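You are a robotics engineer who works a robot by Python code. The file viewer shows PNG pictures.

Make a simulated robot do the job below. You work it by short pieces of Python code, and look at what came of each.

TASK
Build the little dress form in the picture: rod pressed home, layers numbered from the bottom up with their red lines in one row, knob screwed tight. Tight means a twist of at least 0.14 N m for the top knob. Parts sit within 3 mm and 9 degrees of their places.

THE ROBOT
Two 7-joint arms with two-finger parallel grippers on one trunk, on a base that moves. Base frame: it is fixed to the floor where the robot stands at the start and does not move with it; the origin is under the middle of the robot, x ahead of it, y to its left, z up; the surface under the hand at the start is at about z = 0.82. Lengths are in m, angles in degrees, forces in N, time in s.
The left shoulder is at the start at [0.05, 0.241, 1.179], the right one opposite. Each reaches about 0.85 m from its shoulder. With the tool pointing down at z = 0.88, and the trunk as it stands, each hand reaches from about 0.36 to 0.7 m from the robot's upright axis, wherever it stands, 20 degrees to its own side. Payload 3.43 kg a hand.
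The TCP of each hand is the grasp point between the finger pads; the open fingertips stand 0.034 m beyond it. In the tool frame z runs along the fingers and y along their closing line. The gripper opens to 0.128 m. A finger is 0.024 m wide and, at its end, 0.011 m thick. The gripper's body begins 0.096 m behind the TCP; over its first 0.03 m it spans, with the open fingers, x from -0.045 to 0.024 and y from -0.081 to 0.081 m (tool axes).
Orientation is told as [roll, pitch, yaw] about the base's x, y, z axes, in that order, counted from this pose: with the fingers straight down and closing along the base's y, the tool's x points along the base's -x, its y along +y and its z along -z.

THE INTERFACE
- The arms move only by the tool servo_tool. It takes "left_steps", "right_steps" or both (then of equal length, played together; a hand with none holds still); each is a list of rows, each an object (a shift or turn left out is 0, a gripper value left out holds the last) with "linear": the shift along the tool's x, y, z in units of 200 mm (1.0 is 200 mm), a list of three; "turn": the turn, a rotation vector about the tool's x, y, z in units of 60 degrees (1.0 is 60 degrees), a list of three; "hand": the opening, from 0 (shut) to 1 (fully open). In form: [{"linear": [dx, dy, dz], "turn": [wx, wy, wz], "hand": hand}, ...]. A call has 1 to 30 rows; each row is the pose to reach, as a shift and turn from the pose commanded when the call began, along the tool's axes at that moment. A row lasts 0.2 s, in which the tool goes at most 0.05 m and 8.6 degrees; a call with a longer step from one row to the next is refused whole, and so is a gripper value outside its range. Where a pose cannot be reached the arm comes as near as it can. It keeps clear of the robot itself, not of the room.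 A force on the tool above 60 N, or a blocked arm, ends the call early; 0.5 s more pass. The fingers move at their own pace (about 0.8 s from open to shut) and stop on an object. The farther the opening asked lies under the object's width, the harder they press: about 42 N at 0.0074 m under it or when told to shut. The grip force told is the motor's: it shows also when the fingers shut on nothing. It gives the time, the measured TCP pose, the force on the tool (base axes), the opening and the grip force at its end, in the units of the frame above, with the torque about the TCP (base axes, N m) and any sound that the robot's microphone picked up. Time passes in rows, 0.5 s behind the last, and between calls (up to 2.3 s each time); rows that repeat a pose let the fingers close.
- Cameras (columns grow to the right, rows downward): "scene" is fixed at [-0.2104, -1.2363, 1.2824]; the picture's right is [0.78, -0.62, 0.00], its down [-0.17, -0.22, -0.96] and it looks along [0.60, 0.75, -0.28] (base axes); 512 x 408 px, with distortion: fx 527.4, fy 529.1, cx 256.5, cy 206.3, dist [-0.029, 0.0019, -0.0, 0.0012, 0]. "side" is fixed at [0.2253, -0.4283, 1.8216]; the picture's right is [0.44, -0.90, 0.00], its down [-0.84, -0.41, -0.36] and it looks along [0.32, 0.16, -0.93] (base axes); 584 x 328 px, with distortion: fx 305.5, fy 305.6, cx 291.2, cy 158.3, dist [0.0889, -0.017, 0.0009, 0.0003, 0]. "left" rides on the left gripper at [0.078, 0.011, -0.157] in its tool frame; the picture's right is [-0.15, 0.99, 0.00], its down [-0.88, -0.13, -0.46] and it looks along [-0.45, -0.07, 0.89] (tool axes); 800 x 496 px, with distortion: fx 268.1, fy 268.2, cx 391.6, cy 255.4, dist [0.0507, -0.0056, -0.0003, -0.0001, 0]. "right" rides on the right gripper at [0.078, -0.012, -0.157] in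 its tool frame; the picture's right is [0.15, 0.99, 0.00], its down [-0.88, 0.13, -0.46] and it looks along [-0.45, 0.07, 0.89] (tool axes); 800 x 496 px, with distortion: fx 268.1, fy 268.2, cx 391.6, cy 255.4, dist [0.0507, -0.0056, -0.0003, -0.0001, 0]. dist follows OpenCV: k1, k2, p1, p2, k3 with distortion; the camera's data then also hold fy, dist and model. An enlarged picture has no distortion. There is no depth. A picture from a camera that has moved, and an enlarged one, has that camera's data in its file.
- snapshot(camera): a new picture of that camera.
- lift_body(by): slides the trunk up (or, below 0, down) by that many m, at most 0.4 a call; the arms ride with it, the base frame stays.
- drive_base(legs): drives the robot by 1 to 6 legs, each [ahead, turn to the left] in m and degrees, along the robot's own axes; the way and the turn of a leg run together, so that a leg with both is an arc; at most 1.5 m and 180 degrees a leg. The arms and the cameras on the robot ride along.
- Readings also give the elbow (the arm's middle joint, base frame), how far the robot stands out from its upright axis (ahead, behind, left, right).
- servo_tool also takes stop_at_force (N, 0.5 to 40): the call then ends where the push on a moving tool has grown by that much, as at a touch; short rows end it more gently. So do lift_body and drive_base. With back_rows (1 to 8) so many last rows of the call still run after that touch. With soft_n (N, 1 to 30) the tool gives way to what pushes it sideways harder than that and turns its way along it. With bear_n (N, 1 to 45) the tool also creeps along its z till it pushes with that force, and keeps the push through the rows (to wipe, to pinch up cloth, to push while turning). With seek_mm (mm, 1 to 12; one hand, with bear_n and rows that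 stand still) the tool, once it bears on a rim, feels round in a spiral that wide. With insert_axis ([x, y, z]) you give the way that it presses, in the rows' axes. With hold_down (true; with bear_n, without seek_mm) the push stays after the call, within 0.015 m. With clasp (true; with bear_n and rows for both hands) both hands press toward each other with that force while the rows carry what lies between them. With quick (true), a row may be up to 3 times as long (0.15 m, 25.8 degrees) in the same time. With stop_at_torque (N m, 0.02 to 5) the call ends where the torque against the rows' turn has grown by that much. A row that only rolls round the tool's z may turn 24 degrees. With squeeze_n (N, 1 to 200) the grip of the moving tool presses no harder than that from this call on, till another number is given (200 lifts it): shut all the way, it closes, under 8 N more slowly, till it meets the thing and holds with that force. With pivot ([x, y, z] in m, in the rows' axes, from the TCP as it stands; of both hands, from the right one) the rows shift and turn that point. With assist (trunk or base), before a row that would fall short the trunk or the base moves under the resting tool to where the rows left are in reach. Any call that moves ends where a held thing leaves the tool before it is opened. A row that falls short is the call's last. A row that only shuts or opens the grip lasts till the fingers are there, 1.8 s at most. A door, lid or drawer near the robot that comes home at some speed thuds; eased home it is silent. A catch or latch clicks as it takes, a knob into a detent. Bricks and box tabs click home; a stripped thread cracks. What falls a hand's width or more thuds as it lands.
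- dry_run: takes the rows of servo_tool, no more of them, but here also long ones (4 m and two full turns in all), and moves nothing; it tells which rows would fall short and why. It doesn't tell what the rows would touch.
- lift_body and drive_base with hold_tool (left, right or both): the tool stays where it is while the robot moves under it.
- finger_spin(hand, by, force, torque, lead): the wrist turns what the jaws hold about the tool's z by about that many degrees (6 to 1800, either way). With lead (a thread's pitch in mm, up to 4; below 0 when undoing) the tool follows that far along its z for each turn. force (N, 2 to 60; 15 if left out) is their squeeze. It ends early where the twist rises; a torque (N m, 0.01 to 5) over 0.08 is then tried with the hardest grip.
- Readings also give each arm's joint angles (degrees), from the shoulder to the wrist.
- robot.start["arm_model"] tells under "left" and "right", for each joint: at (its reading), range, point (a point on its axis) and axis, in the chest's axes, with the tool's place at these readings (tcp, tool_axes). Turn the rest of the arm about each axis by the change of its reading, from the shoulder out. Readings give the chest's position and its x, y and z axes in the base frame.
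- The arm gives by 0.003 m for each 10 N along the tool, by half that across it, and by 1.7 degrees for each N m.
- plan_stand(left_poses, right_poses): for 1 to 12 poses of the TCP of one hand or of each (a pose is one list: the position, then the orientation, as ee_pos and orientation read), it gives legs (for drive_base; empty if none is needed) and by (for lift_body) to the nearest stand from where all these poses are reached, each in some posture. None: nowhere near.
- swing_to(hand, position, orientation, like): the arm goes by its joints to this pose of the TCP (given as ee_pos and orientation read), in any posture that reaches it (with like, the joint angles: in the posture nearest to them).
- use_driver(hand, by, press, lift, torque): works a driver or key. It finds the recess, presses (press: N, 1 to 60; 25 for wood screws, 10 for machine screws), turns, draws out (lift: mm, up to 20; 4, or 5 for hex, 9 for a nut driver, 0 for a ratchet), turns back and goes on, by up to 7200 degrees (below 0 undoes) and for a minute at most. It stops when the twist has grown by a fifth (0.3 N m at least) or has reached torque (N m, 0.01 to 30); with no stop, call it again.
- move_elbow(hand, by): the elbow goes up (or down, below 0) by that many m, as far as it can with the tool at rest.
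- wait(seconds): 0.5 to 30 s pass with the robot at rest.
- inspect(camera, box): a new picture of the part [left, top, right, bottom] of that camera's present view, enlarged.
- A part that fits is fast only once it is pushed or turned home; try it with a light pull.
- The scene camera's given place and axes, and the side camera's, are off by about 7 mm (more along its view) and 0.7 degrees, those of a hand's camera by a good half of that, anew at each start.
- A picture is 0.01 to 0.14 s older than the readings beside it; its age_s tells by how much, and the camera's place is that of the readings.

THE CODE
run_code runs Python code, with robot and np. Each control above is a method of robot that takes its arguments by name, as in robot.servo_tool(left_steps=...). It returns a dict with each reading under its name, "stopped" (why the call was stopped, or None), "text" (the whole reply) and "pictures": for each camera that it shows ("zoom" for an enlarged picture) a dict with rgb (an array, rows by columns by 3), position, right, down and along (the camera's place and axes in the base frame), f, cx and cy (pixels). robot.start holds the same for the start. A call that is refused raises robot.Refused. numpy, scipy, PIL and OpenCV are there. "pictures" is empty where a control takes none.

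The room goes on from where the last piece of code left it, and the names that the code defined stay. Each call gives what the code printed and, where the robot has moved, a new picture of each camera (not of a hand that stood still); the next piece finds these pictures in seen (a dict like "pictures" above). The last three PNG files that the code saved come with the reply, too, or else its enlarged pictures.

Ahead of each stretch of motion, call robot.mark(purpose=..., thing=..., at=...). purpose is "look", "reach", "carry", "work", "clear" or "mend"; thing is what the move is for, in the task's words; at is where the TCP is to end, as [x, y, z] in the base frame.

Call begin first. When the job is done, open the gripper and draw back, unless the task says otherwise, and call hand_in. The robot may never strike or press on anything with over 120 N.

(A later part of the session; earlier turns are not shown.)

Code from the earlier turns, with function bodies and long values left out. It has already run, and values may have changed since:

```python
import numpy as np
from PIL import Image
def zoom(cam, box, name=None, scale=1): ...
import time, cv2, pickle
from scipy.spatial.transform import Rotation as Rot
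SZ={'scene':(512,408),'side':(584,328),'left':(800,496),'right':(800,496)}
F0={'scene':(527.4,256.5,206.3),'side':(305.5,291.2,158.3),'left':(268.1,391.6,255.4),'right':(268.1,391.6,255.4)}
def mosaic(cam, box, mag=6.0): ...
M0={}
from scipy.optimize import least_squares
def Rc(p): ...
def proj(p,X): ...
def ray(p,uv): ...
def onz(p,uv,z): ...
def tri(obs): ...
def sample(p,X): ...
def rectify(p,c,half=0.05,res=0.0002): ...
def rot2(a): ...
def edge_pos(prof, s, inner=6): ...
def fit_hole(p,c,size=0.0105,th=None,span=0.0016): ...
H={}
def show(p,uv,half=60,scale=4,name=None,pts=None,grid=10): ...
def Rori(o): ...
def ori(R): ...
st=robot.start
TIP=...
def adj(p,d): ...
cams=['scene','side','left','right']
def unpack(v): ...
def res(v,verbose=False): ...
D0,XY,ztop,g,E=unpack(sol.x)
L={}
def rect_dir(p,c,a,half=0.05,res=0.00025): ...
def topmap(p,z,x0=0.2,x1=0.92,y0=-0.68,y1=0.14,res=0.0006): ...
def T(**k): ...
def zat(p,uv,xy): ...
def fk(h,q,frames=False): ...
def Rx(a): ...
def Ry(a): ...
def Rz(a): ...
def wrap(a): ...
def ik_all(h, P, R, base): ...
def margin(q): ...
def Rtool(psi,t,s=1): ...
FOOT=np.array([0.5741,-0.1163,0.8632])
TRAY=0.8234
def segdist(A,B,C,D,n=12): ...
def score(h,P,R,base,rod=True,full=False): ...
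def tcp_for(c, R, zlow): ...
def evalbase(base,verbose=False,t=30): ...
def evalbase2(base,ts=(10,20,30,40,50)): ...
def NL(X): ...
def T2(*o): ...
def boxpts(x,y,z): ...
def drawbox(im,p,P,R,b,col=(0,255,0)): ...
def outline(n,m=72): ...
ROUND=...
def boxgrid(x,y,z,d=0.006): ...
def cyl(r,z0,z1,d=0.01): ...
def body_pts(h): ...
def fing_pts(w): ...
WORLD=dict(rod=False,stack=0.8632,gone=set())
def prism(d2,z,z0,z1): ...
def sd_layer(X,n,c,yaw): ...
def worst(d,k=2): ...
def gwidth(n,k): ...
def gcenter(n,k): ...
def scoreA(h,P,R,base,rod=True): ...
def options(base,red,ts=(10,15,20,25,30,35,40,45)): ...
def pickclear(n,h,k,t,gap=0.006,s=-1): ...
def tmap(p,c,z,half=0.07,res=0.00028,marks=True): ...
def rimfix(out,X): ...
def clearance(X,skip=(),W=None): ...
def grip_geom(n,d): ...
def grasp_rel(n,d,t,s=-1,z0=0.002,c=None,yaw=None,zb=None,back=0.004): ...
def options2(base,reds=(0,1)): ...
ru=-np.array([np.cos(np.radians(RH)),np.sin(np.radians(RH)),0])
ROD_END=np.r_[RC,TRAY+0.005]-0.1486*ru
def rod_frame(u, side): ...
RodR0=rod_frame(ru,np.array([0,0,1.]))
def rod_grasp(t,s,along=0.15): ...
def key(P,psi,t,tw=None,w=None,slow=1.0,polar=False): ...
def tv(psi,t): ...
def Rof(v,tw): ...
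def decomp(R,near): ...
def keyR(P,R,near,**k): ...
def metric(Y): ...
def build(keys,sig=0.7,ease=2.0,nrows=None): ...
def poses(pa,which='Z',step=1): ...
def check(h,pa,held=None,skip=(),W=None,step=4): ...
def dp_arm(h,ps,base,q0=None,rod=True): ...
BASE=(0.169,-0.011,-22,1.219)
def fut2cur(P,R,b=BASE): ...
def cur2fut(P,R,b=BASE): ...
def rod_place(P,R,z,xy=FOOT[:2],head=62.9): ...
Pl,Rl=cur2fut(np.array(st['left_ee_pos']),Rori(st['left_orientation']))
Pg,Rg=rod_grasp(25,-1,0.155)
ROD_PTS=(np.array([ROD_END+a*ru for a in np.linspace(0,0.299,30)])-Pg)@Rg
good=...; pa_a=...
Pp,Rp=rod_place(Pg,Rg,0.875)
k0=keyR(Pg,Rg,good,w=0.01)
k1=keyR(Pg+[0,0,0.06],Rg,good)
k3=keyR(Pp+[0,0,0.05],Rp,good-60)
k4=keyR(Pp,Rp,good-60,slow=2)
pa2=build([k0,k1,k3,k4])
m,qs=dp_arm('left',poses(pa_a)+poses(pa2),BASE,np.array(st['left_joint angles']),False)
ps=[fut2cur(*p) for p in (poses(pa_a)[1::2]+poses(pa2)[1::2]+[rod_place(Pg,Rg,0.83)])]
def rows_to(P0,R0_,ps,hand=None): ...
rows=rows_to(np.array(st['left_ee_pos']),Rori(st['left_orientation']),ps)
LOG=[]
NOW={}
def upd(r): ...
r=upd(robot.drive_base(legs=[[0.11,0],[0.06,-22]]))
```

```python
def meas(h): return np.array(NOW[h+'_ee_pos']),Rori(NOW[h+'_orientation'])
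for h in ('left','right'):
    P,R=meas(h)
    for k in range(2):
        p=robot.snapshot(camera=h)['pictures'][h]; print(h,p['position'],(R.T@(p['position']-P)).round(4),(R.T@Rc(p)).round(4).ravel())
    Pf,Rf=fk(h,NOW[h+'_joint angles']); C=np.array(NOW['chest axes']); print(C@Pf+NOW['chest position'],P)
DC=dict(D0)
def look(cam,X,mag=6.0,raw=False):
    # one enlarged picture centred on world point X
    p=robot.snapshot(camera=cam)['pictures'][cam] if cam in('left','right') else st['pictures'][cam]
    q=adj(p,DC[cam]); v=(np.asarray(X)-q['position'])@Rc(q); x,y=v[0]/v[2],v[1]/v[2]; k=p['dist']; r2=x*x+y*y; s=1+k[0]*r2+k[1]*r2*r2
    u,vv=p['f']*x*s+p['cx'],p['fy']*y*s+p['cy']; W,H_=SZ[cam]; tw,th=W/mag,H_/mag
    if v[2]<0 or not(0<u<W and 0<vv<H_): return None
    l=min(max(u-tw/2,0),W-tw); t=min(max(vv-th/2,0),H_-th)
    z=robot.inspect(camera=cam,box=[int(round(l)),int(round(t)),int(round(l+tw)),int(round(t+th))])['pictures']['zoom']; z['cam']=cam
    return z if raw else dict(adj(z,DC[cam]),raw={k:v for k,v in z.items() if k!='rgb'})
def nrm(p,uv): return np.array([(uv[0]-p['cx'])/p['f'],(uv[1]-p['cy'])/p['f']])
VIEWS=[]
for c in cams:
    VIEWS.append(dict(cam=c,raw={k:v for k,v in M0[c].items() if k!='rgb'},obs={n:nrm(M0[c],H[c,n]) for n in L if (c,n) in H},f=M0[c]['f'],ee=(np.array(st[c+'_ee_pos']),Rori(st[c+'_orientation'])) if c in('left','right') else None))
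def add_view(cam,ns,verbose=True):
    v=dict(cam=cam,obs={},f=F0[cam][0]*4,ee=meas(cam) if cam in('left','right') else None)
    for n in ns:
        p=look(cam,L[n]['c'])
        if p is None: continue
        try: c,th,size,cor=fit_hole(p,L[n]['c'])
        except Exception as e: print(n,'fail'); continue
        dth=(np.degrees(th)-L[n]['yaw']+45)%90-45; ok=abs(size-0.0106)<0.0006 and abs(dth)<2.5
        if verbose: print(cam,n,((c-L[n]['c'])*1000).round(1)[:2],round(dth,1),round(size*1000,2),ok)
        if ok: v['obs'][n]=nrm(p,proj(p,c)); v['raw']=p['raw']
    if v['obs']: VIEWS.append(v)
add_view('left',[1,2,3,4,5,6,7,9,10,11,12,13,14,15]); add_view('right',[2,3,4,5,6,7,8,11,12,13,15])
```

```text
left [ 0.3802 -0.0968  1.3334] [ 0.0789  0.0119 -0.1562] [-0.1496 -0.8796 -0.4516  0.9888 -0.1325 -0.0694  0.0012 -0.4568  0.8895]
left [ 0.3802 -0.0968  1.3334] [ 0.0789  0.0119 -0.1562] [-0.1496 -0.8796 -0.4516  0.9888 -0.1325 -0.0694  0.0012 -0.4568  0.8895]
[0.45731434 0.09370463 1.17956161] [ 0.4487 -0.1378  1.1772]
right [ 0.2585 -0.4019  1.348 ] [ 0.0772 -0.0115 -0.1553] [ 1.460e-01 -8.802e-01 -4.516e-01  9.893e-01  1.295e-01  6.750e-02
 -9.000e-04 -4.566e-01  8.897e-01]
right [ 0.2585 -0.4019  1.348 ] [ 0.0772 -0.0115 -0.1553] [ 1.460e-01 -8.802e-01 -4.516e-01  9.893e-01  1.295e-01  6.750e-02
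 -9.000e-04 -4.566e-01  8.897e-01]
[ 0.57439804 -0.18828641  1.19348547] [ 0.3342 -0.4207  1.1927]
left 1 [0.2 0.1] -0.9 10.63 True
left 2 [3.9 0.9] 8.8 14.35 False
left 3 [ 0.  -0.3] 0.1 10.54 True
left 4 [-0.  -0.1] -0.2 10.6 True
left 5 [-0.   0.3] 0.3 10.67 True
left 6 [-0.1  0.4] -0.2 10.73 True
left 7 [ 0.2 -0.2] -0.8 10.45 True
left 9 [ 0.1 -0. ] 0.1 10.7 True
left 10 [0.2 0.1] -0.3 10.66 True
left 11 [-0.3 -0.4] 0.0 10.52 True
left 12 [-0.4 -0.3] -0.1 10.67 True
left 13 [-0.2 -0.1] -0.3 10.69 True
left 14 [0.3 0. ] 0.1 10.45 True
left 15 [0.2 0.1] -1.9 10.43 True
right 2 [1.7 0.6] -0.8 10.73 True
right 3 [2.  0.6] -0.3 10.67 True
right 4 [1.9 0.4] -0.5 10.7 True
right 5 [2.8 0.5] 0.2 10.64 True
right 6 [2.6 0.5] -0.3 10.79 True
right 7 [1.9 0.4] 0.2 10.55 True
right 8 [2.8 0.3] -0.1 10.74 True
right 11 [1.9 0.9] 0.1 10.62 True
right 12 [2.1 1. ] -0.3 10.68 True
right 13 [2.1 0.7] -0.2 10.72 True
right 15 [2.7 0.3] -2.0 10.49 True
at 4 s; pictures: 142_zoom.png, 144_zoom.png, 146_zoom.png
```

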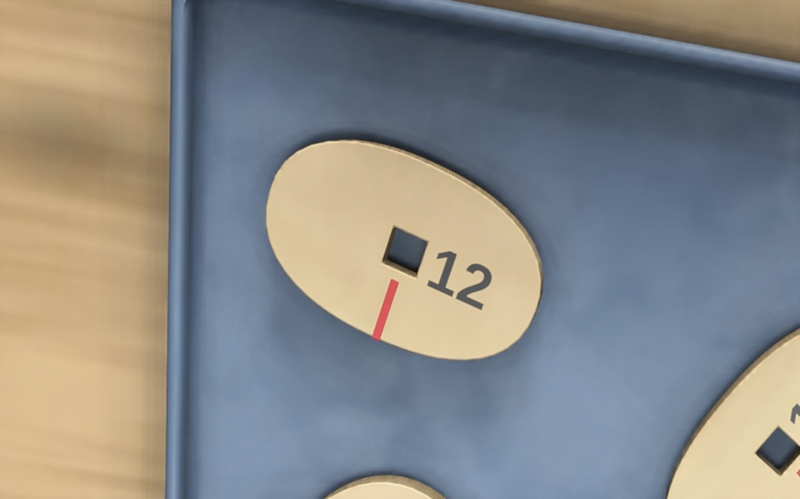

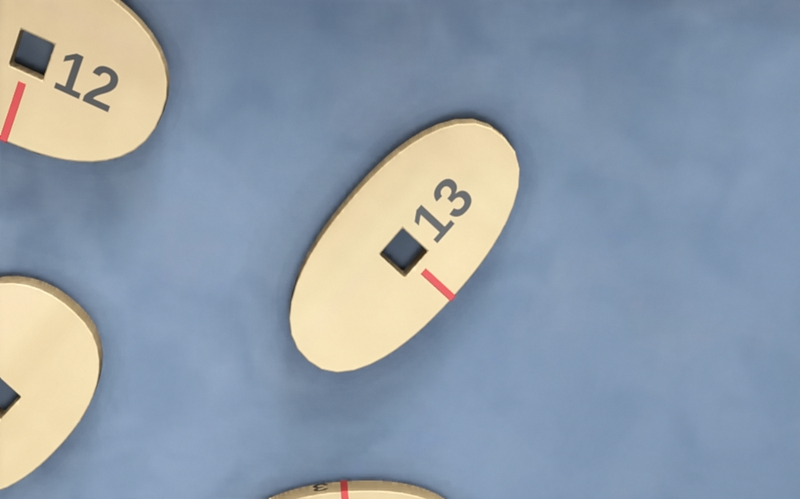

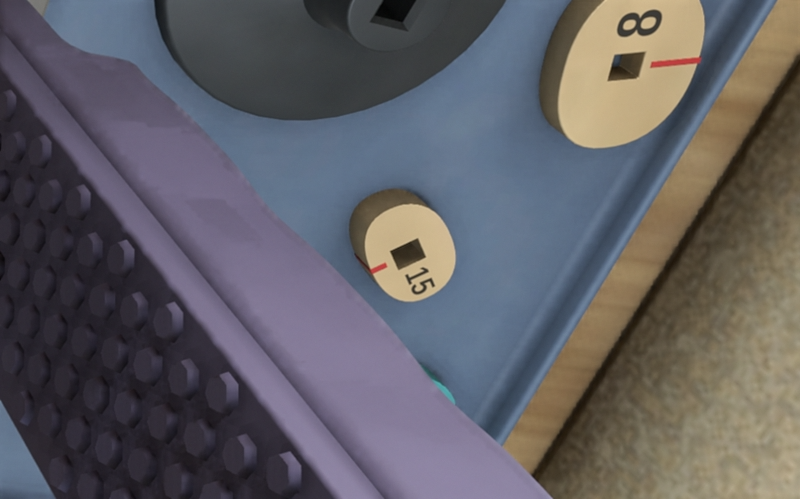

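```python
def Tm(P,R): T=np.eye(4); T[:3,:3]=R; T[:3,3]=P; return T
def dT(d): return Tm(d[:3],Rot.from_rotvec(d[3:]).as_matrix())
def lg(T): return np.r_[T[:3,3],Rot.from_matrix(T[:3,:3]).as_rotvec()]
inv=np.linalg.inv
def Tcam(p): return Tm(p['position'],Rc(p))
TN0={'left':Tm([0.078,0.011,-0.157],Rc(dict(right=[-0.148,0.989,0],down=[-0.880,-0.132,-0.4565],along=[-0.4515,-0.0675,0.8897]))),
     'right':Tm([0.078,-0.0115,-0.157],Rc(dict(right=[0.148,0.989,0],down=[-0.880,0.132,-0.4565],along=[-0.4515,0.0675,0.8897])))}
TIPN={h:{k:nrm(M0[h],uv) for k,uv in TIP[h].items()} for h in TIP}
SIGP=np.r_[[0.0007]*3,[np.radians(0.1)]*3]
def pn(T,X): q=(np.asarray(X)-T[:3,3])@T[:3,:3]; return q[...,:2]/q[...,2:]
def bundle():
    global TC_,TNOM,ztop,TRAY,DC
    hv=[v for v in VIEWS if v['ee'] is not None]; nv=len(hv)
    def un(x): return {'scene':x[0:6],'side':x[6:12]},{'left':x[12:18],'right':x[18:24]},{'left':x[24:30],'right':x[30:36]},x[36:66].reshape(15,2),x[66],x[67:70],x[70:].reshape(nv,6)
    def rs(x,verbose=False):
        D,C,N,XY,z,g,E=un(x); r=[]; i=0
        Tc={h:TN0[h]@dT(C[h]) for h in C}; Tn={h:TN0[h]@dT(N[h]) for h in N}
        for v in VIEWS:
            c=v['cam']
            if v['ee'] is None: T=Tcam(v['raw'])@dT(D[c])
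            else:
                Tt=Tm(*v['ee'])@dT(E[i]); T=Tt@Tc[c]; r+=[E[i]/SIGP,lg(inv(Tt)@Tcam(v['raw'])@inv(Tn[c]))/SIGP]; i+=1; v['true']=Tt
            ns=list(v['obs']); e=(pn(T,np.c_[XY[np.array(ns)-1],np.full(len(ns),z)])-np.array([v['obs'][n] for n in ns]))*v['f']; r.append(e.ravel()/0.25)
            if verbose: print(c,len(ns),e.std().round(2),(E[i-1][:3]*1000).round(1) if v['ee'] is not None else '')
        for h in C:
            for (sx,sy),uv in TIPN[h].items(): r.append((pn(Tc[h],[sx*(0.012+g[0]),sy*(0.064+g[1]),0.034+g[2]])-uv)*1072/1.0)
            r+=[C[h]/np.r_[[0.003]*3,[0.006]*3],N[h]/np.r_[[0.0004]*3,[0.002]*3]]
        for c in D: r.append(D[c]/np.r_[[0.006]*3,[0.011]*3])
        r.append(g/0.0006); return np.concatenate(r)
    x0=np.r_[DC['scene'],DC['side'],DC['left'],DC['right'],np.zeros(12),np.array([L[n]['c'][:2] for n in range(1,16)]).ravel(),ztop,np.zeros(3+6*nv)]
    s=least_squares(rs,x0,x_scale=1e-3,loss='soft_l1',f_scale=2); rs(s.x,True); D,C,N,XY,z,g,E=un(s.x); sd=np.sqrt(np.diag(np.linalg.inv(s.jac.T@s.jac)))
    TC_={h:TN0[h]@dT(C[h]) for h in C}; TNOM={h:TN0[h]@dT(N[h]) for h in N}
    DC=dict(D); DC.update({h:lg(inv(TNOM[h])@TC_[h]) for h in C})
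    old=np.array([L[n]['c'] for n in range(1,16)]); new=np.c_[XY,np.full(15,z)]
    # similarity from old map to new map, to carry the other parts along
    A_=np.c_[old[:,:2],np.ones(15)]; Mx=np.linalg.lstsq(A_,new[:,:2],rcond=None)[0]; dz=z-ztop
    for n in L: L[n]['c']=new[n-1]
    ztop=z; TRAY+=dz
    print('z',round(z,4),'+-',sd[66].round(4),'shift',((new-old).mean(0)*1000).round(2),'g',(g*1000).round(2),'sd eye',(sd[12:15]*1000).round(2))
    return lambda X: np.r_[np.r_[X[:2],1]@Mx,X[2]+dz]
def carry_map(f):
    global FOOT,ROD_END
    FOOT=f(FOOT); ROD_END=f(ROD_END)
    for k in ROUND: ROUND[k]=(f(ROUND[k][0]),ROUND[k][1])
carry_map(bundle()); print(FOOT,ROD_END,TRAY)
for h in TC_: print(h,TC_[h].round(4))
Image.fromarray(np.zeros((4,4,3),np.uint8)).save('a.png')
```

```text
scene 14 0.1 
side 15 0.1 
left 8 0.08 [ 0.1 -0.   0.9]
right 8 0.07 [-0.3 -0.2  0.1]
left 13 0.07 [ 0.2  0.2 -0.2]
right 11 0.05 [ 0.1 -0.1  1. ]
z 0.8333 +- 0.0015 shift [ 0.4  -0.06 -1.07] g [-0.42  0.27 -0.16] sd eye [0.3  0.39 1.41]
[ 0.57437324 -0.11623847  0.8621329 ] [ 0.65458325 -0.25975906  0.8273329 ] 0.8223328967493121
left [[-1.472e-01 -8.788e-01 -4.539e-01  8.330e-02]
 [ 9.891e-01 -1.312e-01 -6.680e-02  1.430e-02]
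 [-9.000e-04 -4.588e-01  8.885e-01 -1.556e-01]
 [ 0.000e+00  0.000e+00  0.000e+00  1.000e+00]]
right [[ 0.1476 -0.8828 -0.446   0.0749]
 [ 0.989   0.1294  0.0712 -0.0097]
 [-0.0052 -0.4516  0.8922 -0.1527]
 [ 0.      0.      0.      1.    ]]
at 4 s; pictures: none, as the robot has not moved
```

```python
CMD={}; TW={'left':-22.,'right':-22.}; WID={'left':0.128,'right':0.128}
for v in VIEWS:
    if v['ee'] is not None: CMD[v['cam']]=(v['true'][:3,3].copy(),v['true'][:3,:3].copy())
def getbase(): c=NOW['chest position']; return (0.1705,-0.012,-22.3,c[2])
def here(h,w=None): return keyR(CMD[h][0],CMD[h][1],TW[h],w=WID[h] if w is None else w)
def brief(r,hs):
    print('t',r['time'],'stopped:',r['stopped'],'chest z',r['chest position'][2])
    for h in hs:
        P,R=meas(h); e=np.degrees(Rot.from_matrix(R@CMD[h][1].T).as_rotvec())
        print(h,P,'err',((P-CMD[h][0])*1000).round(1),e.round(1),'F',r[h+'_ft_force'],'M',r[h+'_moment'],'w',r[h+'_width'],r[h+'_gripper_force'],'q',r[h+'_joint angles'],'elbow',r[h+'_elbow'])
    known=('time','left_','right_','trunk travel','robot x','stands out','chest')
    for ln in r['text'].split('\n'):
        if not ln.startswith(known): print('  >',ln)
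def go(paths,hand=True,tail=None,dry=False,**kw):
    # paths: {hand: path}; tail: {hand:[openings]} rows that repeat the last pose
    steps={}; ends={}
    for h,pa in paths.items():
        Z=pa['Z']; ps=[(y[:3],Rof(y[3:5],y[5])) for y in Z]; hv=[(y[6]/0.128 if hand else None) for y in Z]
        if hand and pa.get('hv') is not None: hv=list(pa['hv'])
        for w in (tail or {}).get(h,[]): ps.append(ps[-1]); hv.append(None if w is None else w/0.128)
        steps[h]=rows_to(*CMD[h],ps,hv); ends[h]=(ps[-1],Z[-1,5],[x for x in hv if x is not None])
    n=max(len(s) for s in steps.values())
    for h in steps: steps[h]+=[steps[h][-1]]*(n-len(steps[h]))
    args={h+'_steps':s for h,s in steps.items()}
    if dry: return robot.dry_run(**args)['text']
    r=upd(robot.servo_tool(**args,**kw))
    for h,(p,tw,hv) in ends.items():
        CMD[h]=p if not r['stopped'] else meas(h); TW[h]=tw
        if hv: WID[h]=hv[-1]*0.128
    brief(r,list(paths)); return r
def report(h,pa,held=None,skip=(),W=None,rod=None,dry=True,show_q=False):
    m,qs=dp_arm(h,poses(pa),getbase(),np.array(NOW[h+'_joint angles']),WORLD['rod'] if rod is None else rod)
    print('rows',len(pa['Z']),'margin',round(float(m)),worst(check(h,pa,held,skip,W),4))
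    if show_q and qs is not None: print(qs[::4].round())
    if dry and len(pa['Z'])<=30: print(go({h:pa},dry=True))
Pg,Rg=rod_grasp(25,-1,0.155)
ROD_PTS=(np.array([ROD_END+a*ru for a in np.linspace(0,0.299,30)])-Pg)@Rg
pa=build([here('left'),keyR(Pg+[0,0,0.04],Rg,160,w=0.03)])
report('left',pa)
robot.mark(purpose='reach',thing='rod',at=Pg.tolist())
r=go({'left':pa})
```

```text
rows 25 margin 25 [('foot', 39.0), ('tray', 41.5), (9, 63.0), ('rim', 142.7)]
every row is in reach
t 9.5 stopped: None chest z 1.216
left [ 0.5008 -0.1984  0.8999] err [0.3 1.  0.2] [ 0.  -0.2  0.1] F [0.3, 0.3, -0.3] M [0.01, 0.02, -0.02] w 0.034 0.0 q [103.5, -6.2, -119.8, 110.0, -111.7, 68.5, 124.3] elbow [0.5683, 0.0321, 1.2791]
  > left joints allow a turn about the tool's z of: [120.0, -90.0]
at 10 s; pictures: scene, left, side
```

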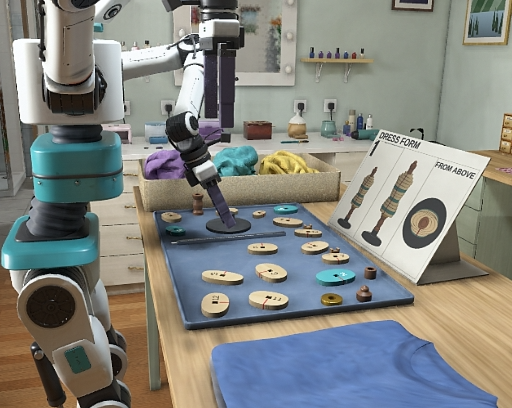

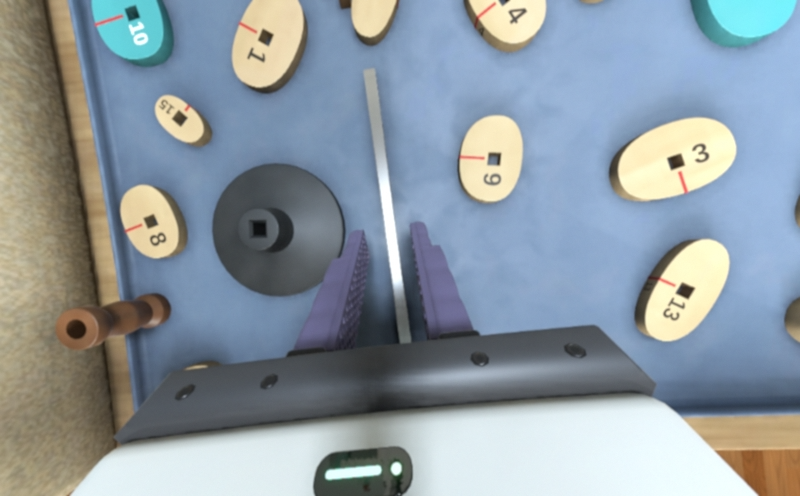

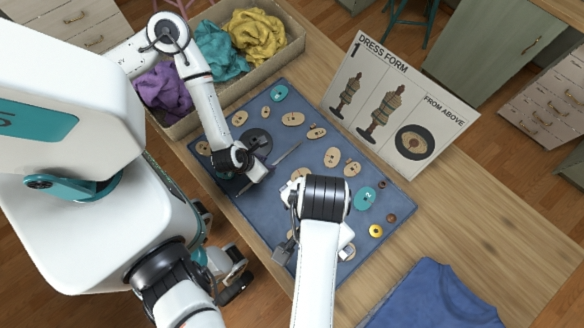

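```python
add_view('left',[1,3,8,9,10,13,15]); carry_map(bundle()); print(FOOT,ROD_END,TRAY)
Tt=VIEWS[-1]['true']; print(Tt[:3,3],CMD['left'][0],np.degrees(Rot.from_matrix(Tt[:3,:3]@CMD['left'][1].T).as_rotvec()))
def withT(p,T): q=dict(p); q['position']=T[:3,3]; q['right'],q['down'],q['along']=T[:3,0],T[:3,1],T[:3,2]; return q
p=withT(mosaic('left',[220,50,440,350],mag=4),Tt@TC_['left'])
im=p['rgb'].copy(); Rr_=RodR0
drawbox(im,p,ROD_END,RodR0,((0.005,0.005),(-0.005,0.005),(0,0.2)))
a=np.radians(-27.1); drawbox(im,p,FOOT,Rz(-27.1),((-0.0071,0.0071),(-0.0071,0.0071),(0,0)))
for sy in (-1,1): drawbox(im,p,Tt[:3,3],Tt[:3,:3],((-0.012,0.012),(sy*0.015,sy*0.026),(0.0,0.034)),(255,255,0))
Image.fromarray(im).save('a.png')
```

```text
left 1 [-1.9 -0.1] -0.6 10.72 True
left 3 [-0.2  2. ] -0.1 10.44 True
left 8 [-1.4 -1.4] 0.3 10.68 True
left 9 [-0.6  1.1] 0.2 10.73 True
left 10 [-2.3 -0.7] 0.1 10.67 True
left 13 [0.7 1.8] 0.1 10.67 True
left 15 [-1.8 -0.7] -1.9 10.52 True
scene 14 0.1 
side 15 0.12 
left 8 0.1 [0.2 0.1 0.9]
right 8 0.06 [-0.3  0.   0.2]
left 13 0.08 [ 0.3  0.3 -0.2]
right 11 0.05 [ 0.1 -0.1  0.9]
left 7 0.06 [-0.   0.9  0.9]
z 0.8336 +- 0.0014 shift [-0.12  0.28  0.3 ] g [-0.37  0.51  0.03] sd eye [0.25 0.35 1.31]
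[ 0.57415672 -0.11586617  0.8624296 ] [ 0.65451555 -0.25940744  0.8276296 ] 0.8226295966652372
[ 0.50077266 -0.19937934  0.89910536] [ 0.50049973 -0.19937439  0.89971878] [-0.06070267 -0.14630682  0.1397593 ]
at 10 s; pictures: a.png
```

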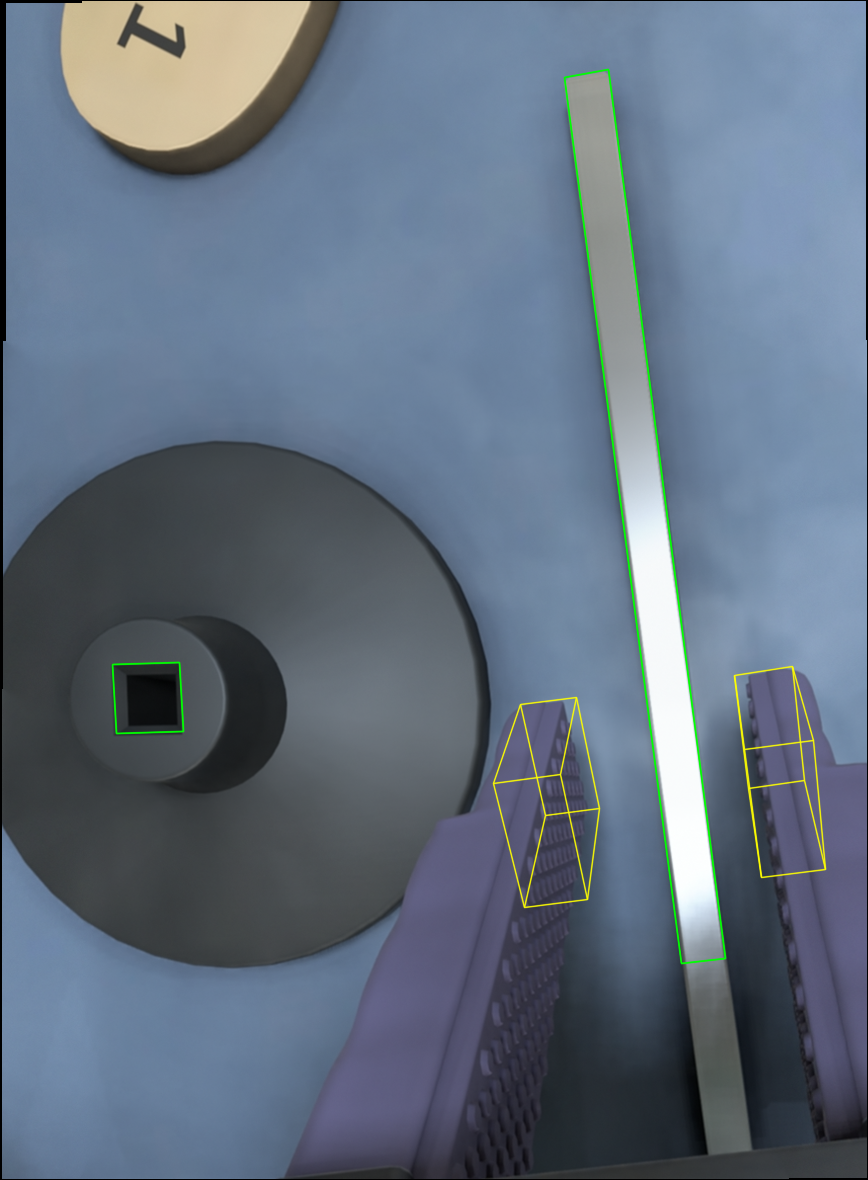

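```python
tipw=Tt[:3,3]+Tt[:3,:3]@[0,0,0.034]
ims=[]
for cam in ('scene','side'):
    z=look(cam,tipw); uv=proj(z,tipw); sc=8; hw=60
    q=dict(z); u0,v0=int(uv[0])-hw,int(uv[1])-hw
    im=cv2.resize(z['rgb'][v0:v0+2*hw,u0:u0+2*hw],None,fx=sc,fy=sc,interpolation=cv2.INTER_CUBIC)
    q.update(f=z['f']*sc,cx=(z['cx']-u0+0.5)*sc-0.5,cy=(z['cy']-v0+0.5)*sc-0.5)
    for sy in (-1,1): drawbox(im,q,Tt[:3,3],Tt[:3,:3],((-0.012,0.012),(sy*0.017,sy*0.028),(0.0,0.034)),(255,255,0))
    ims.append(im); print(cam,q['f']/np.linalg.norm(tipw-z['position'])/1000,'px/mm')
Image.fromarray(np.hstack(ims)).save('a.png')
Image.fromarray(np.hstack([show(p,(560,715),40,8),show(p,(760,690),40,8)])).save('b.png')
```

```text
scene 19.073539526429894 px/mm
side 14.33753610837307 px/mm
at 10 s; pictures: a.png, b.png
```

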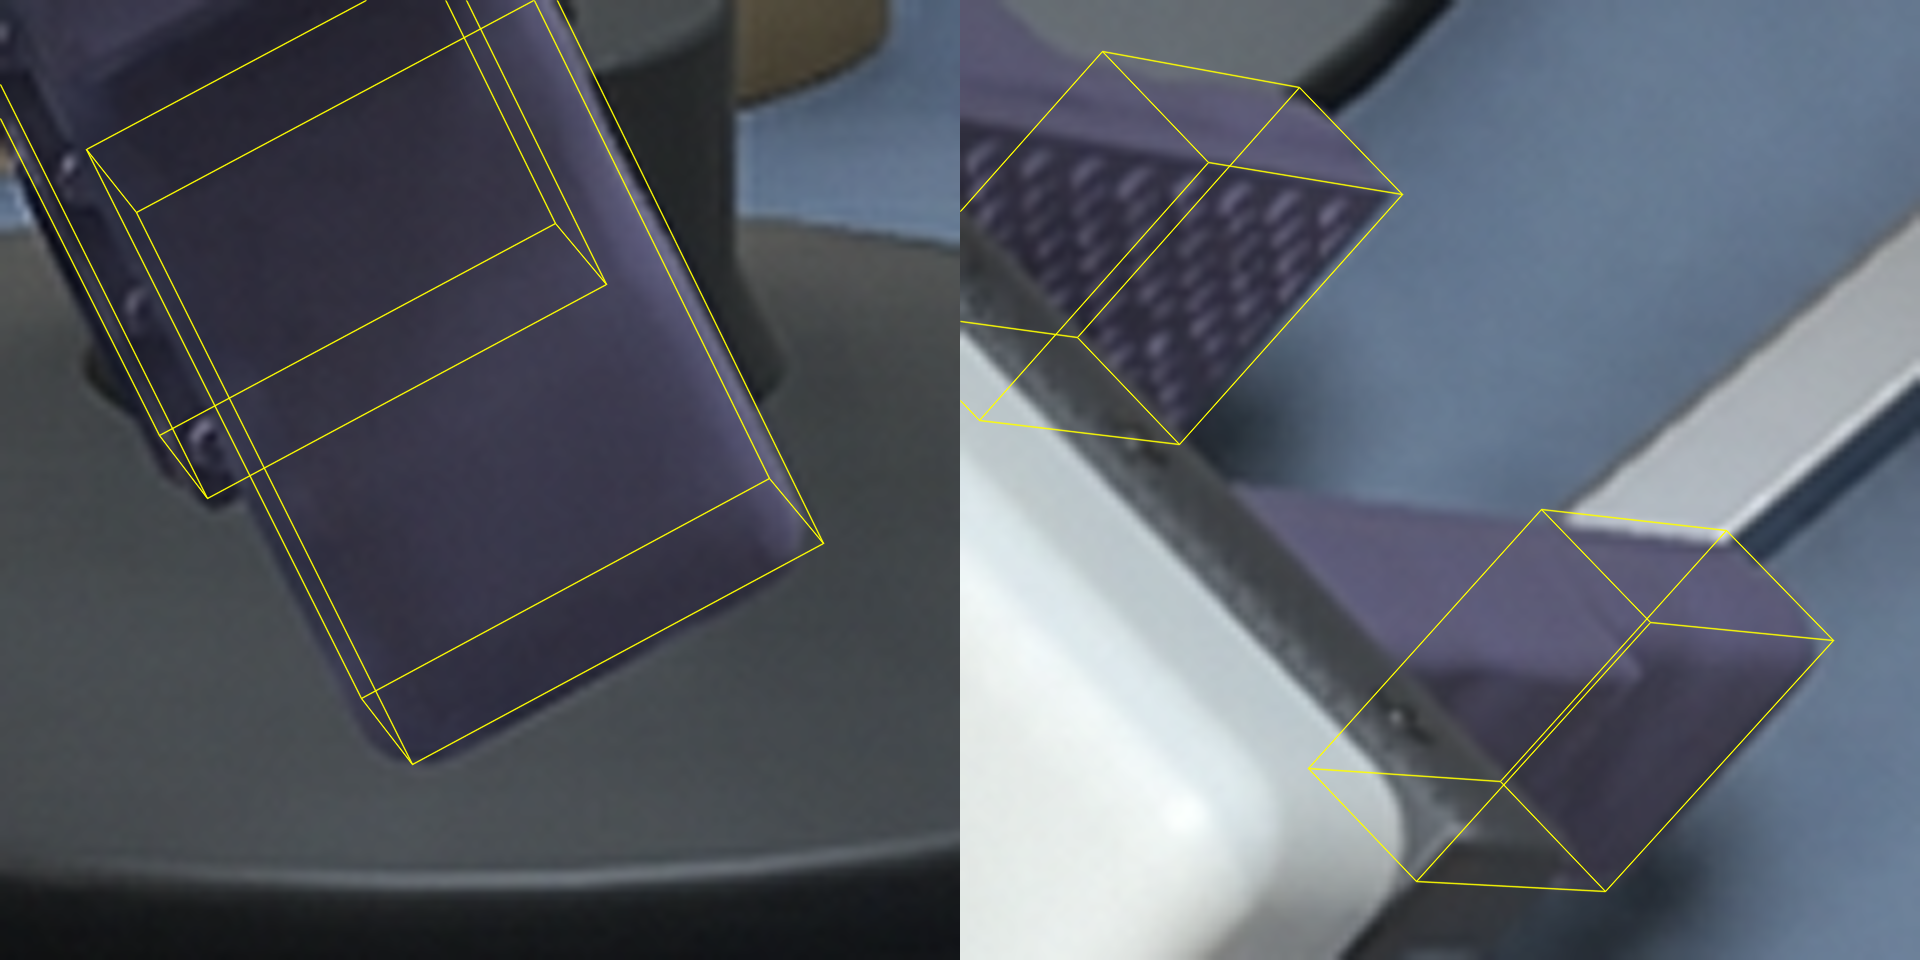

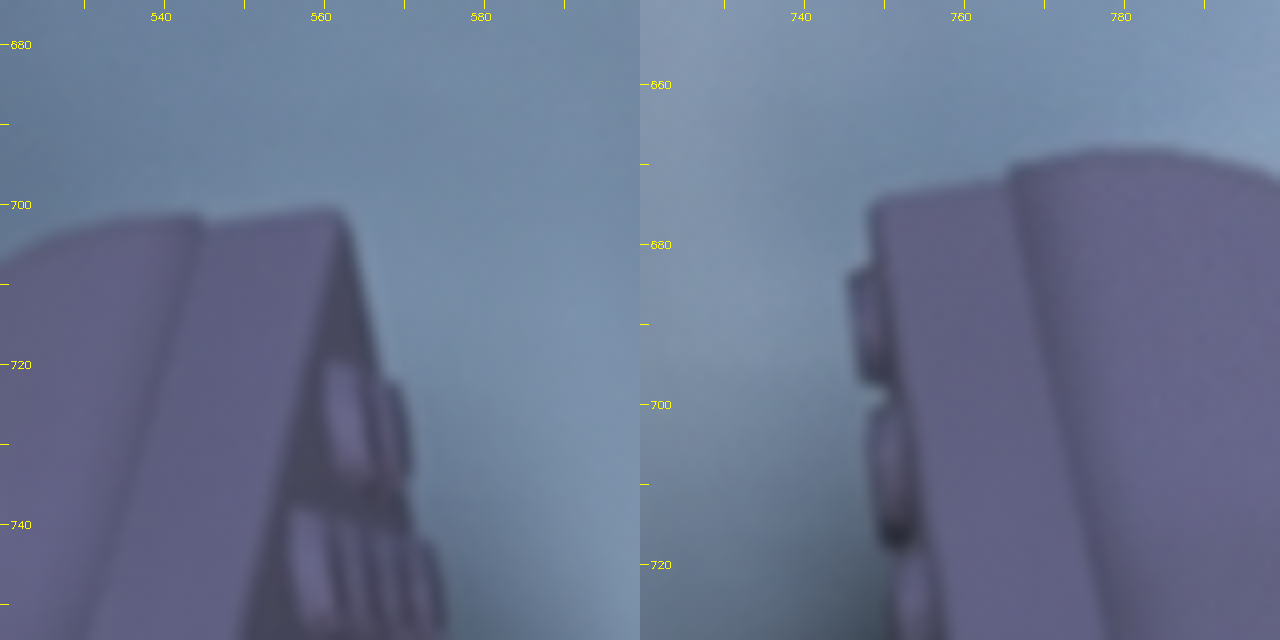

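```python
import re
TIPX=[('left',1,-1,0.017,nrm(p,(562.3,700.2))),('left',1,1,0.017,nrm(p,(748,674.5)))]
ZPRI=(0.8343,0.0003)
def bundle(verbose=True):
    global TC_,TNOM,ztop,TRAY,DC
    hv=[v for v in VIEWS if v['ee'] is not None]; nv=len(hv)
    def un(x): return {'scene':x[0:6],'side':x[6:12]},{'left':x[12:18],'right':x[18:24]},{'left':x[24:30],'right':x[30:36]},x[36:66].reshape(15,2),x[66],x[67:70],x[70:].reshape(nv,6)
    def rs(x,verbose=False):
        D,C,N,XY,z,g,E=un(x); r=[]; i=0
        Tc={h:TN0[h]@dT(C[h]) for h in C}; Tn={h:TN0[h]@dT(N[h]) for h in N}
        for v in VIEWS:
            c=v['cam']
            if v['ee'] is None: T=Tcam(v['raw'])@dT(D[c])
            else:
                Tt=Tm(*v['ee'])@dT(E[i]); T=Tt@Tc[c]; r+=[E[i]/SIGP,lg(inv(Tt)@Tcam(v['raw'])@inv(Tn[c]))/SIGP]; i+=1; v['true']=Tt
            ns=list(v['obs']); e=(pn(T,np.c_[XY[np.array(ns)-1],np.full(len(ns),z)])-np.array([v['obs'][n] for n in ns]))*v['f']; r.append(e.ravel()/0.25)
            if verbose: print(c,len(ns),e.std().round(2),(E[i-1][:3]*1000).round(1) if v['ee'] is not None else '')
        for h in C:
            for (sx,sy),uv in TIPN[h].items(): r.append((pn(Tc[h],[sx*(0.012+g[0]),sy*(0.064+g[1]),0.034+g[2]])-uv)*1072/1.0)
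            r+=[C[h]/np.r_[[0.003]*3,[0.006]*3],N[h]/np.r_[[0.0004]*3,[0.002]*3]]
        for h,sx,sy,hw,uv in TIPX: r.append((pn(Tc[h],[sx*(0.012+g[0]),sy*(hw+g[1]),0.034+g[2]])-uv)*1072/1.0)
        for c in D: r.append(D[c]/np.r_[[0.006]*3,[0.011]*3])
        r.append(g/0.0006); r.append([(z-ZPRI[0])/ZPRI[1]]); return np.concatenate(r)
    x0=np.r_[DC['scene'],DC['side'],DC['left'],DC['right'],np.zeros(12),np.array([L[n]['c'][:2] for n in range(1,16)]).ravel(),ztop,np.zeros(3+6*nv)]
    s=least_squares(rs,x0,x_scale=1e-3,loss='soft_l1',f_scale=2); rs(s.x,verbose); D,C,N,XY,z,g,E=un(s.x); sd=np.sqrt(np.diag(np.linalg.inv(s.jac.T@s.jac)))
    TC_={h:TN0[h]@dT(C[h]) for h in C}; TNOM={h:TN0[h]@dT(N[h]) for h in N}
    DC=dict(D); DC.update({h:lg(inv(TNOM[h])@TC_[h]) for h in C})
    old=np.array([L[n]['c'] for n in range(1,16)]); new=np.c_[XY,np.full(15,z)]
    A_=np.c_[old[:,:2],np.ones(15)]; Mx=np.linalg.lstsq(A_,new[:,:2],rcond=None)[0]; dz=z-ztop
    for n in L: L[n]['c']=new[n-1]
    ztop=z; TRAY+=dz
    print('z',round(z,4),'+-',sd[66].round(4),'shift',((new-old).mean(0)*1000).round(2),'g',(g*1000).round(2),'sd eye',(sd[12:15]*1000).round(2))
    return lambda X: np.r_[np.r_[X[:2],1]@Mx,X[2]+dz]
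carry_map(bundle()); Tt=VIEWS[-1]['true']; CMD['left']=(Tt[:3,3].copy(),Tt[:3,:3].copy())
Pg,Rg=rod_grasp(25,-1,0.155); print(Pg,Tt[:3,3],TRAY)
pa=build([here('left'),keyR(Pg,Rg,160,slow=3)]); pa['hv']=[0.024/0.128]*len(pa['Z'])
print(len(pa['Z']))
robot.mark(purpose='reach',thing='rod',at=Pg.tolist())
r=go({'left':pa},tail={'left':[None,0,0]})
```

```text
scene 14 0.1 
side 15 0.12 
left 8 0.1 [0.2 0.1 0.8]
right 8 0.06 [-0.3  0.1  0.2]
left 13 0.08 [ 0.2  0.2 -0.2]
right 11 0.05 [ 0.1 -0.1  0.9]
left 7 0.06 [-0.2  0.9  0.9]
z 0.8343 +- 0.0003 shift [-0.17  0.02  0.71] g [-0.33  0.78 -0.  ] sd eye [0.24 0.29 0.57]
[ 0.50027951 -0.1989955   0.86072537] [ 0.50065594 -0.19928462  0.89904116] 0.8233394847001163
5
t 11.8 stopped: None chest z 1.2149
left [ 0.4996 -0.1994  0.8622] err [-0.7 -0.4  1.5] [ 0.3  0.3 -0.3] F [0.0, 0.0, 0.4] M [0.01, -0.03, 0.02] w 0.0091 41.8 q [99.5, -8.2, -123.9, 107.2, -115.5, 66.2, 126.0] elbow [0.5637, 0.0243, 1.2524]
  > left joints allow a turn about the tool's z of: [80.0, -90.0]
at 12 s; pictures: scene, left, side
```

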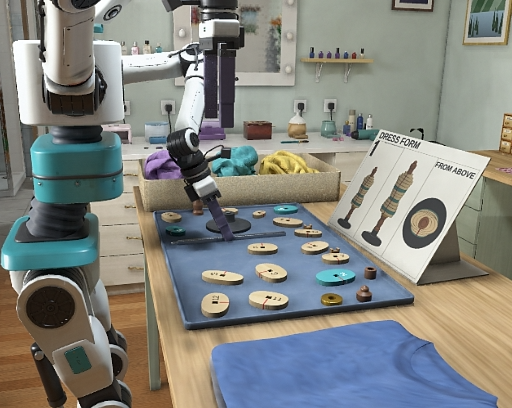

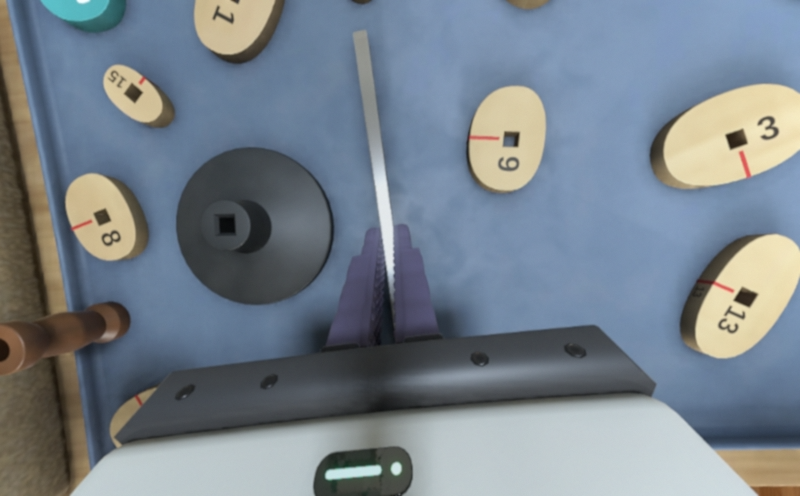

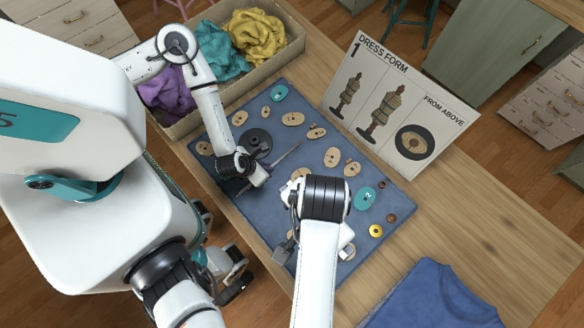

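```python
def resect(h,ns,verbose=True):
    obs=[]; raw=None
    for n in ns:
        p=look(h,L[n]['c'])
        if p is None: continue
        raw=p['raw']
        try: c,th,size,cor=fit_hole(p,L[n]['c'])
        except Exception: continue
        dth=(np.degrees(th)-L[n]['yaw']+45)%90-45
        if abs(size-0.0106)<0.0006 and abs(dth)<2.8 and np.linalg.norm(c-L[n]['c'])<0.005: obs.append((n,nrm(p,proj(p,c))))
    if raw is None: raw=robot.snapshot(camera=h)['pictures'][h]
    T0=Tm(*meas(h))
    def rs(e):
        T=T0@dT(e); r=[e/SIGP,lg(inv(T)@Tcam(raw)@inv(TNOM[h]))/SIGP]
        for n,uv in obs: r.append((pn(T@TC_[h],L[n]['c'])-uv)*1072/0.35)
        return np.concatenate(r)
    s=least_squares(rs,np.zeros(6),x_scale=1e-3,loss='soft_l1',f_scale=2); T=T0@dT(s.x)
    if verbose: print('resect',[n for n,_ in obs],'res',np.abs(s.fun[12:]).max().round(1) if obs else '', 'true-cmd',((T[:3,3]-CMD[h][0])*1000).round(1),np.degrees(Rot.from_matrix(T[:3,:3]@CMD[h][1].T).as_rotvec()).round(2))
    return T
def blank(): Image.fromarray(np.zeros((4,4,3),np.uint8)).save('a.png')
Tg=resect('left',[3,8,9,13,15]); blank()
Pp,Rp=rod_place(Tg[:3,3],Tg[:3,:3],FOOT[2]+0.012,FOOT[:2])
pa=build([here('left',0.01),keyR(CMD['left'][0]+[0,0,0.07],CMD['left'][1],160),keyR(Pp+[0,0,0.04],Rp,240),keyR(Pp,Rp,240,slow=2.5)])
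pa['hv']=[None]*len(pa['Z'])
report('left',pa,ROD_PTS,show_q=True)
Pr=meas('right')[0]; print('rod to right hand',min(np.linalg.norm((ROD_PTS@R.T+P)[:,:2]-Pr[:2],axis=1).min() for P,R in poses(pa)))
print([np.round((ROD_PTS@R.T+P)[[0,-1]],2).tolist() for P,R in poses(pa)[::4]])
```

```text
resect [3, 8, 9, 13, 15] res 0.4 true-cmd [-0.6 -0.1  0.3] [ 0.28  0.23 -0.15]
rows 20 margin 20 [('tray', 1.5), ('held-foot', 12.6), ('held-rim', 17.9), ('held-14', 23.1)]
[[  90.   79.    2. -105.  108. -129.   88.  112.]
 [  75.   73.   19.  -82.  121. -123.   90.  115.]
 [  55.   53.   31.  -52.  124. -114.   88.  116.]
 [  55.   47.   42.  -40.  119.  -89.   76.  122.]
 [  55.   41.   47.  -32.  109.  -66.   73.  127.]]
every row is in reach
rod to right hand 0.2608840944194632
[[[0.65, -0.26, 0.84], [0.38, -0.15, 0.84]], [[0.67, -0.21, 0.9], [0.38, -0.16, 0.95]], [[0.67, -0.17, 0.89], [0.41, -0.17, 1.05]], [[0.63, -0.13, 0.89], [0.48, -0.15, 1.14]], [[0.58, -0.12, 0.91], [0.57, -0.12, 1.21]]]
at 12 s; pictures: scene, side
```

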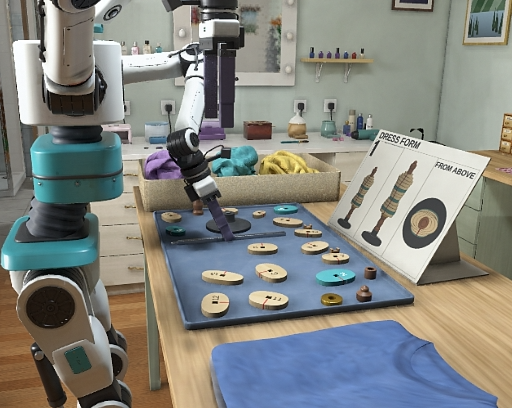

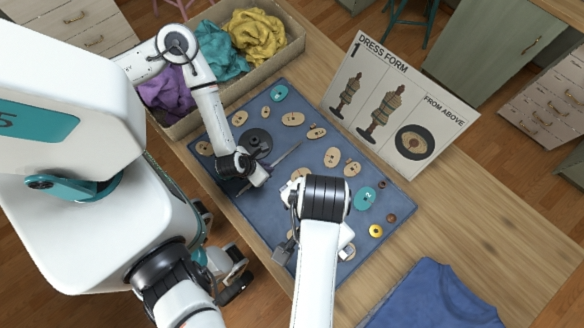

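```python
robot.mark(purpose='carry',thing='rod',at=Pp.tolist())
r=go({'left':pa})
```

```text
t 16.3 stopped: None chest z 1.2209
left [ 0.5893 -0.0874  1.0421] err [ 0.2 -0.6  1. ] [ 0.2  0.  -0.2] F [0.2, 0.1, -0.5] M [0.03, -0.02, -0.01] w 0.0091 42.2 q [78.1, 60.6, -89.9, 106.0, -34.1, 49.7, 100.7] elbow [0.5604, 0.3697, 1.1853]
  > left joints allow a turn about the tool's z of: [290.0, -110.0]
at 16 s; pictures: scene, left, side
```

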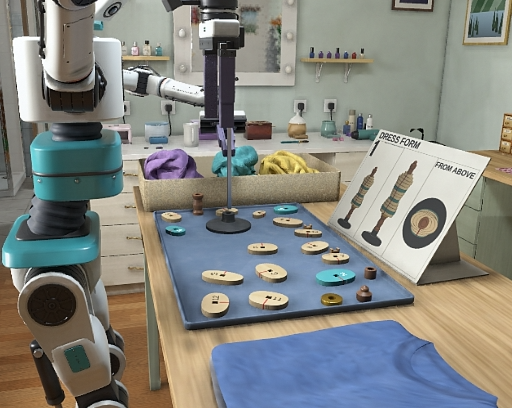

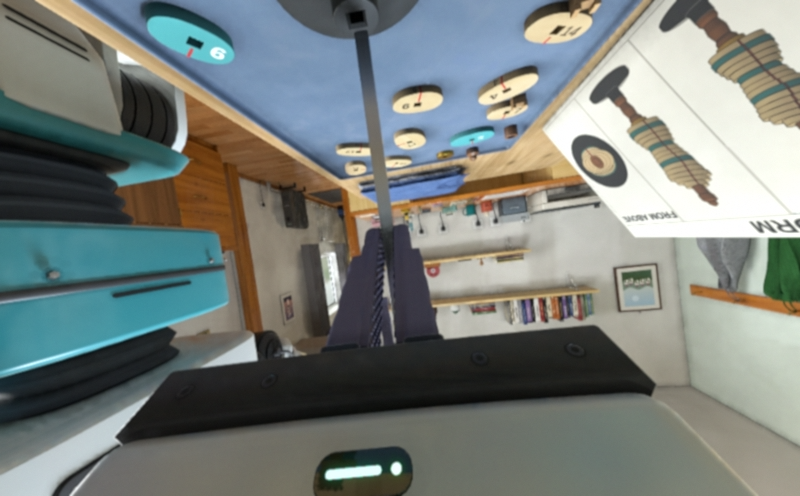

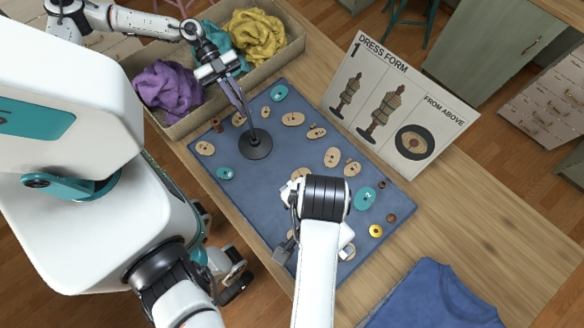

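```python
def crop(z,X,hw=60,sc=8,gamma=1.0):
    uv=proj(z,X); hw,hh=(hw,hw) if np.isscalar(hw) else hw; u0,v0=int(uv[0])-hw,int(uv[1])-hh
    big=np.pad(z['rgb'],((2*hh,2*hh),(2*hw,2*hw),(0,0)))
    im=cv2.resize(big[v0+2*hh:v0+4*hh,u0+2*hw:u0+4*hw],None,fx=sc,fy=sc,interpolation=cv2.INTER_CUBIC)
    if gamma!=1: im=(255*(im/255.)**gamma).astype(np.uint8)
    q=dict(z); q.update(rgb=im,f=z['f']*sc,cx=(z['cx']-u0+0.5)*sc-0.5,cy=(z['cy']-v0+0.5)*sc-0.5); return q
Tt=resect('left',[4,6,9,14,3])
Th=Tt@TC_['left']
def cam_at(cam,X,T=None):
    z=look(cam,X)
    if z is not None and T is not None: z=withT(z,T)
    return z
rows_=[]
for X,hw in ((FOOT+[0,0,0.008],50),(FOOT+[0,0,0.3],50)):
    ims=[]
    for cam in ('scene','side','left'):
        z=cam_at(cam,X,Th if cam=='left' else None)
        if z is None: ims.append(np.zeros((600,600,3),np.uint8)); continue
        q=crop(z,X,100 if cam=='left' else 50,3 if cam=='left' else 6,0.7); im=q['rgb']
        drawbox(im,q,FOOT,Rz(-27.1),((-0.0071,0.0071),(-0.0071,0.0071),(0,0)))
        drawbox(im,q,FOOT+[0,0,0.012],Rz(-27.1),((-0.005,0.005),(-0.005,0.005),(0,0.278)),(255,255,0)); ims.append(im)
    rows_.append(np.hstack(ims))
Image.fromarray(np.vstack(rows_)).save('a.png')
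```

```text
resect [4, 6, 9, 14, 3] res 1.2 true-cmd [ 1.1 -0.6 -0.4] [ 0.15  0.04 -0.18]
at 16 s; pictures: a.png
```

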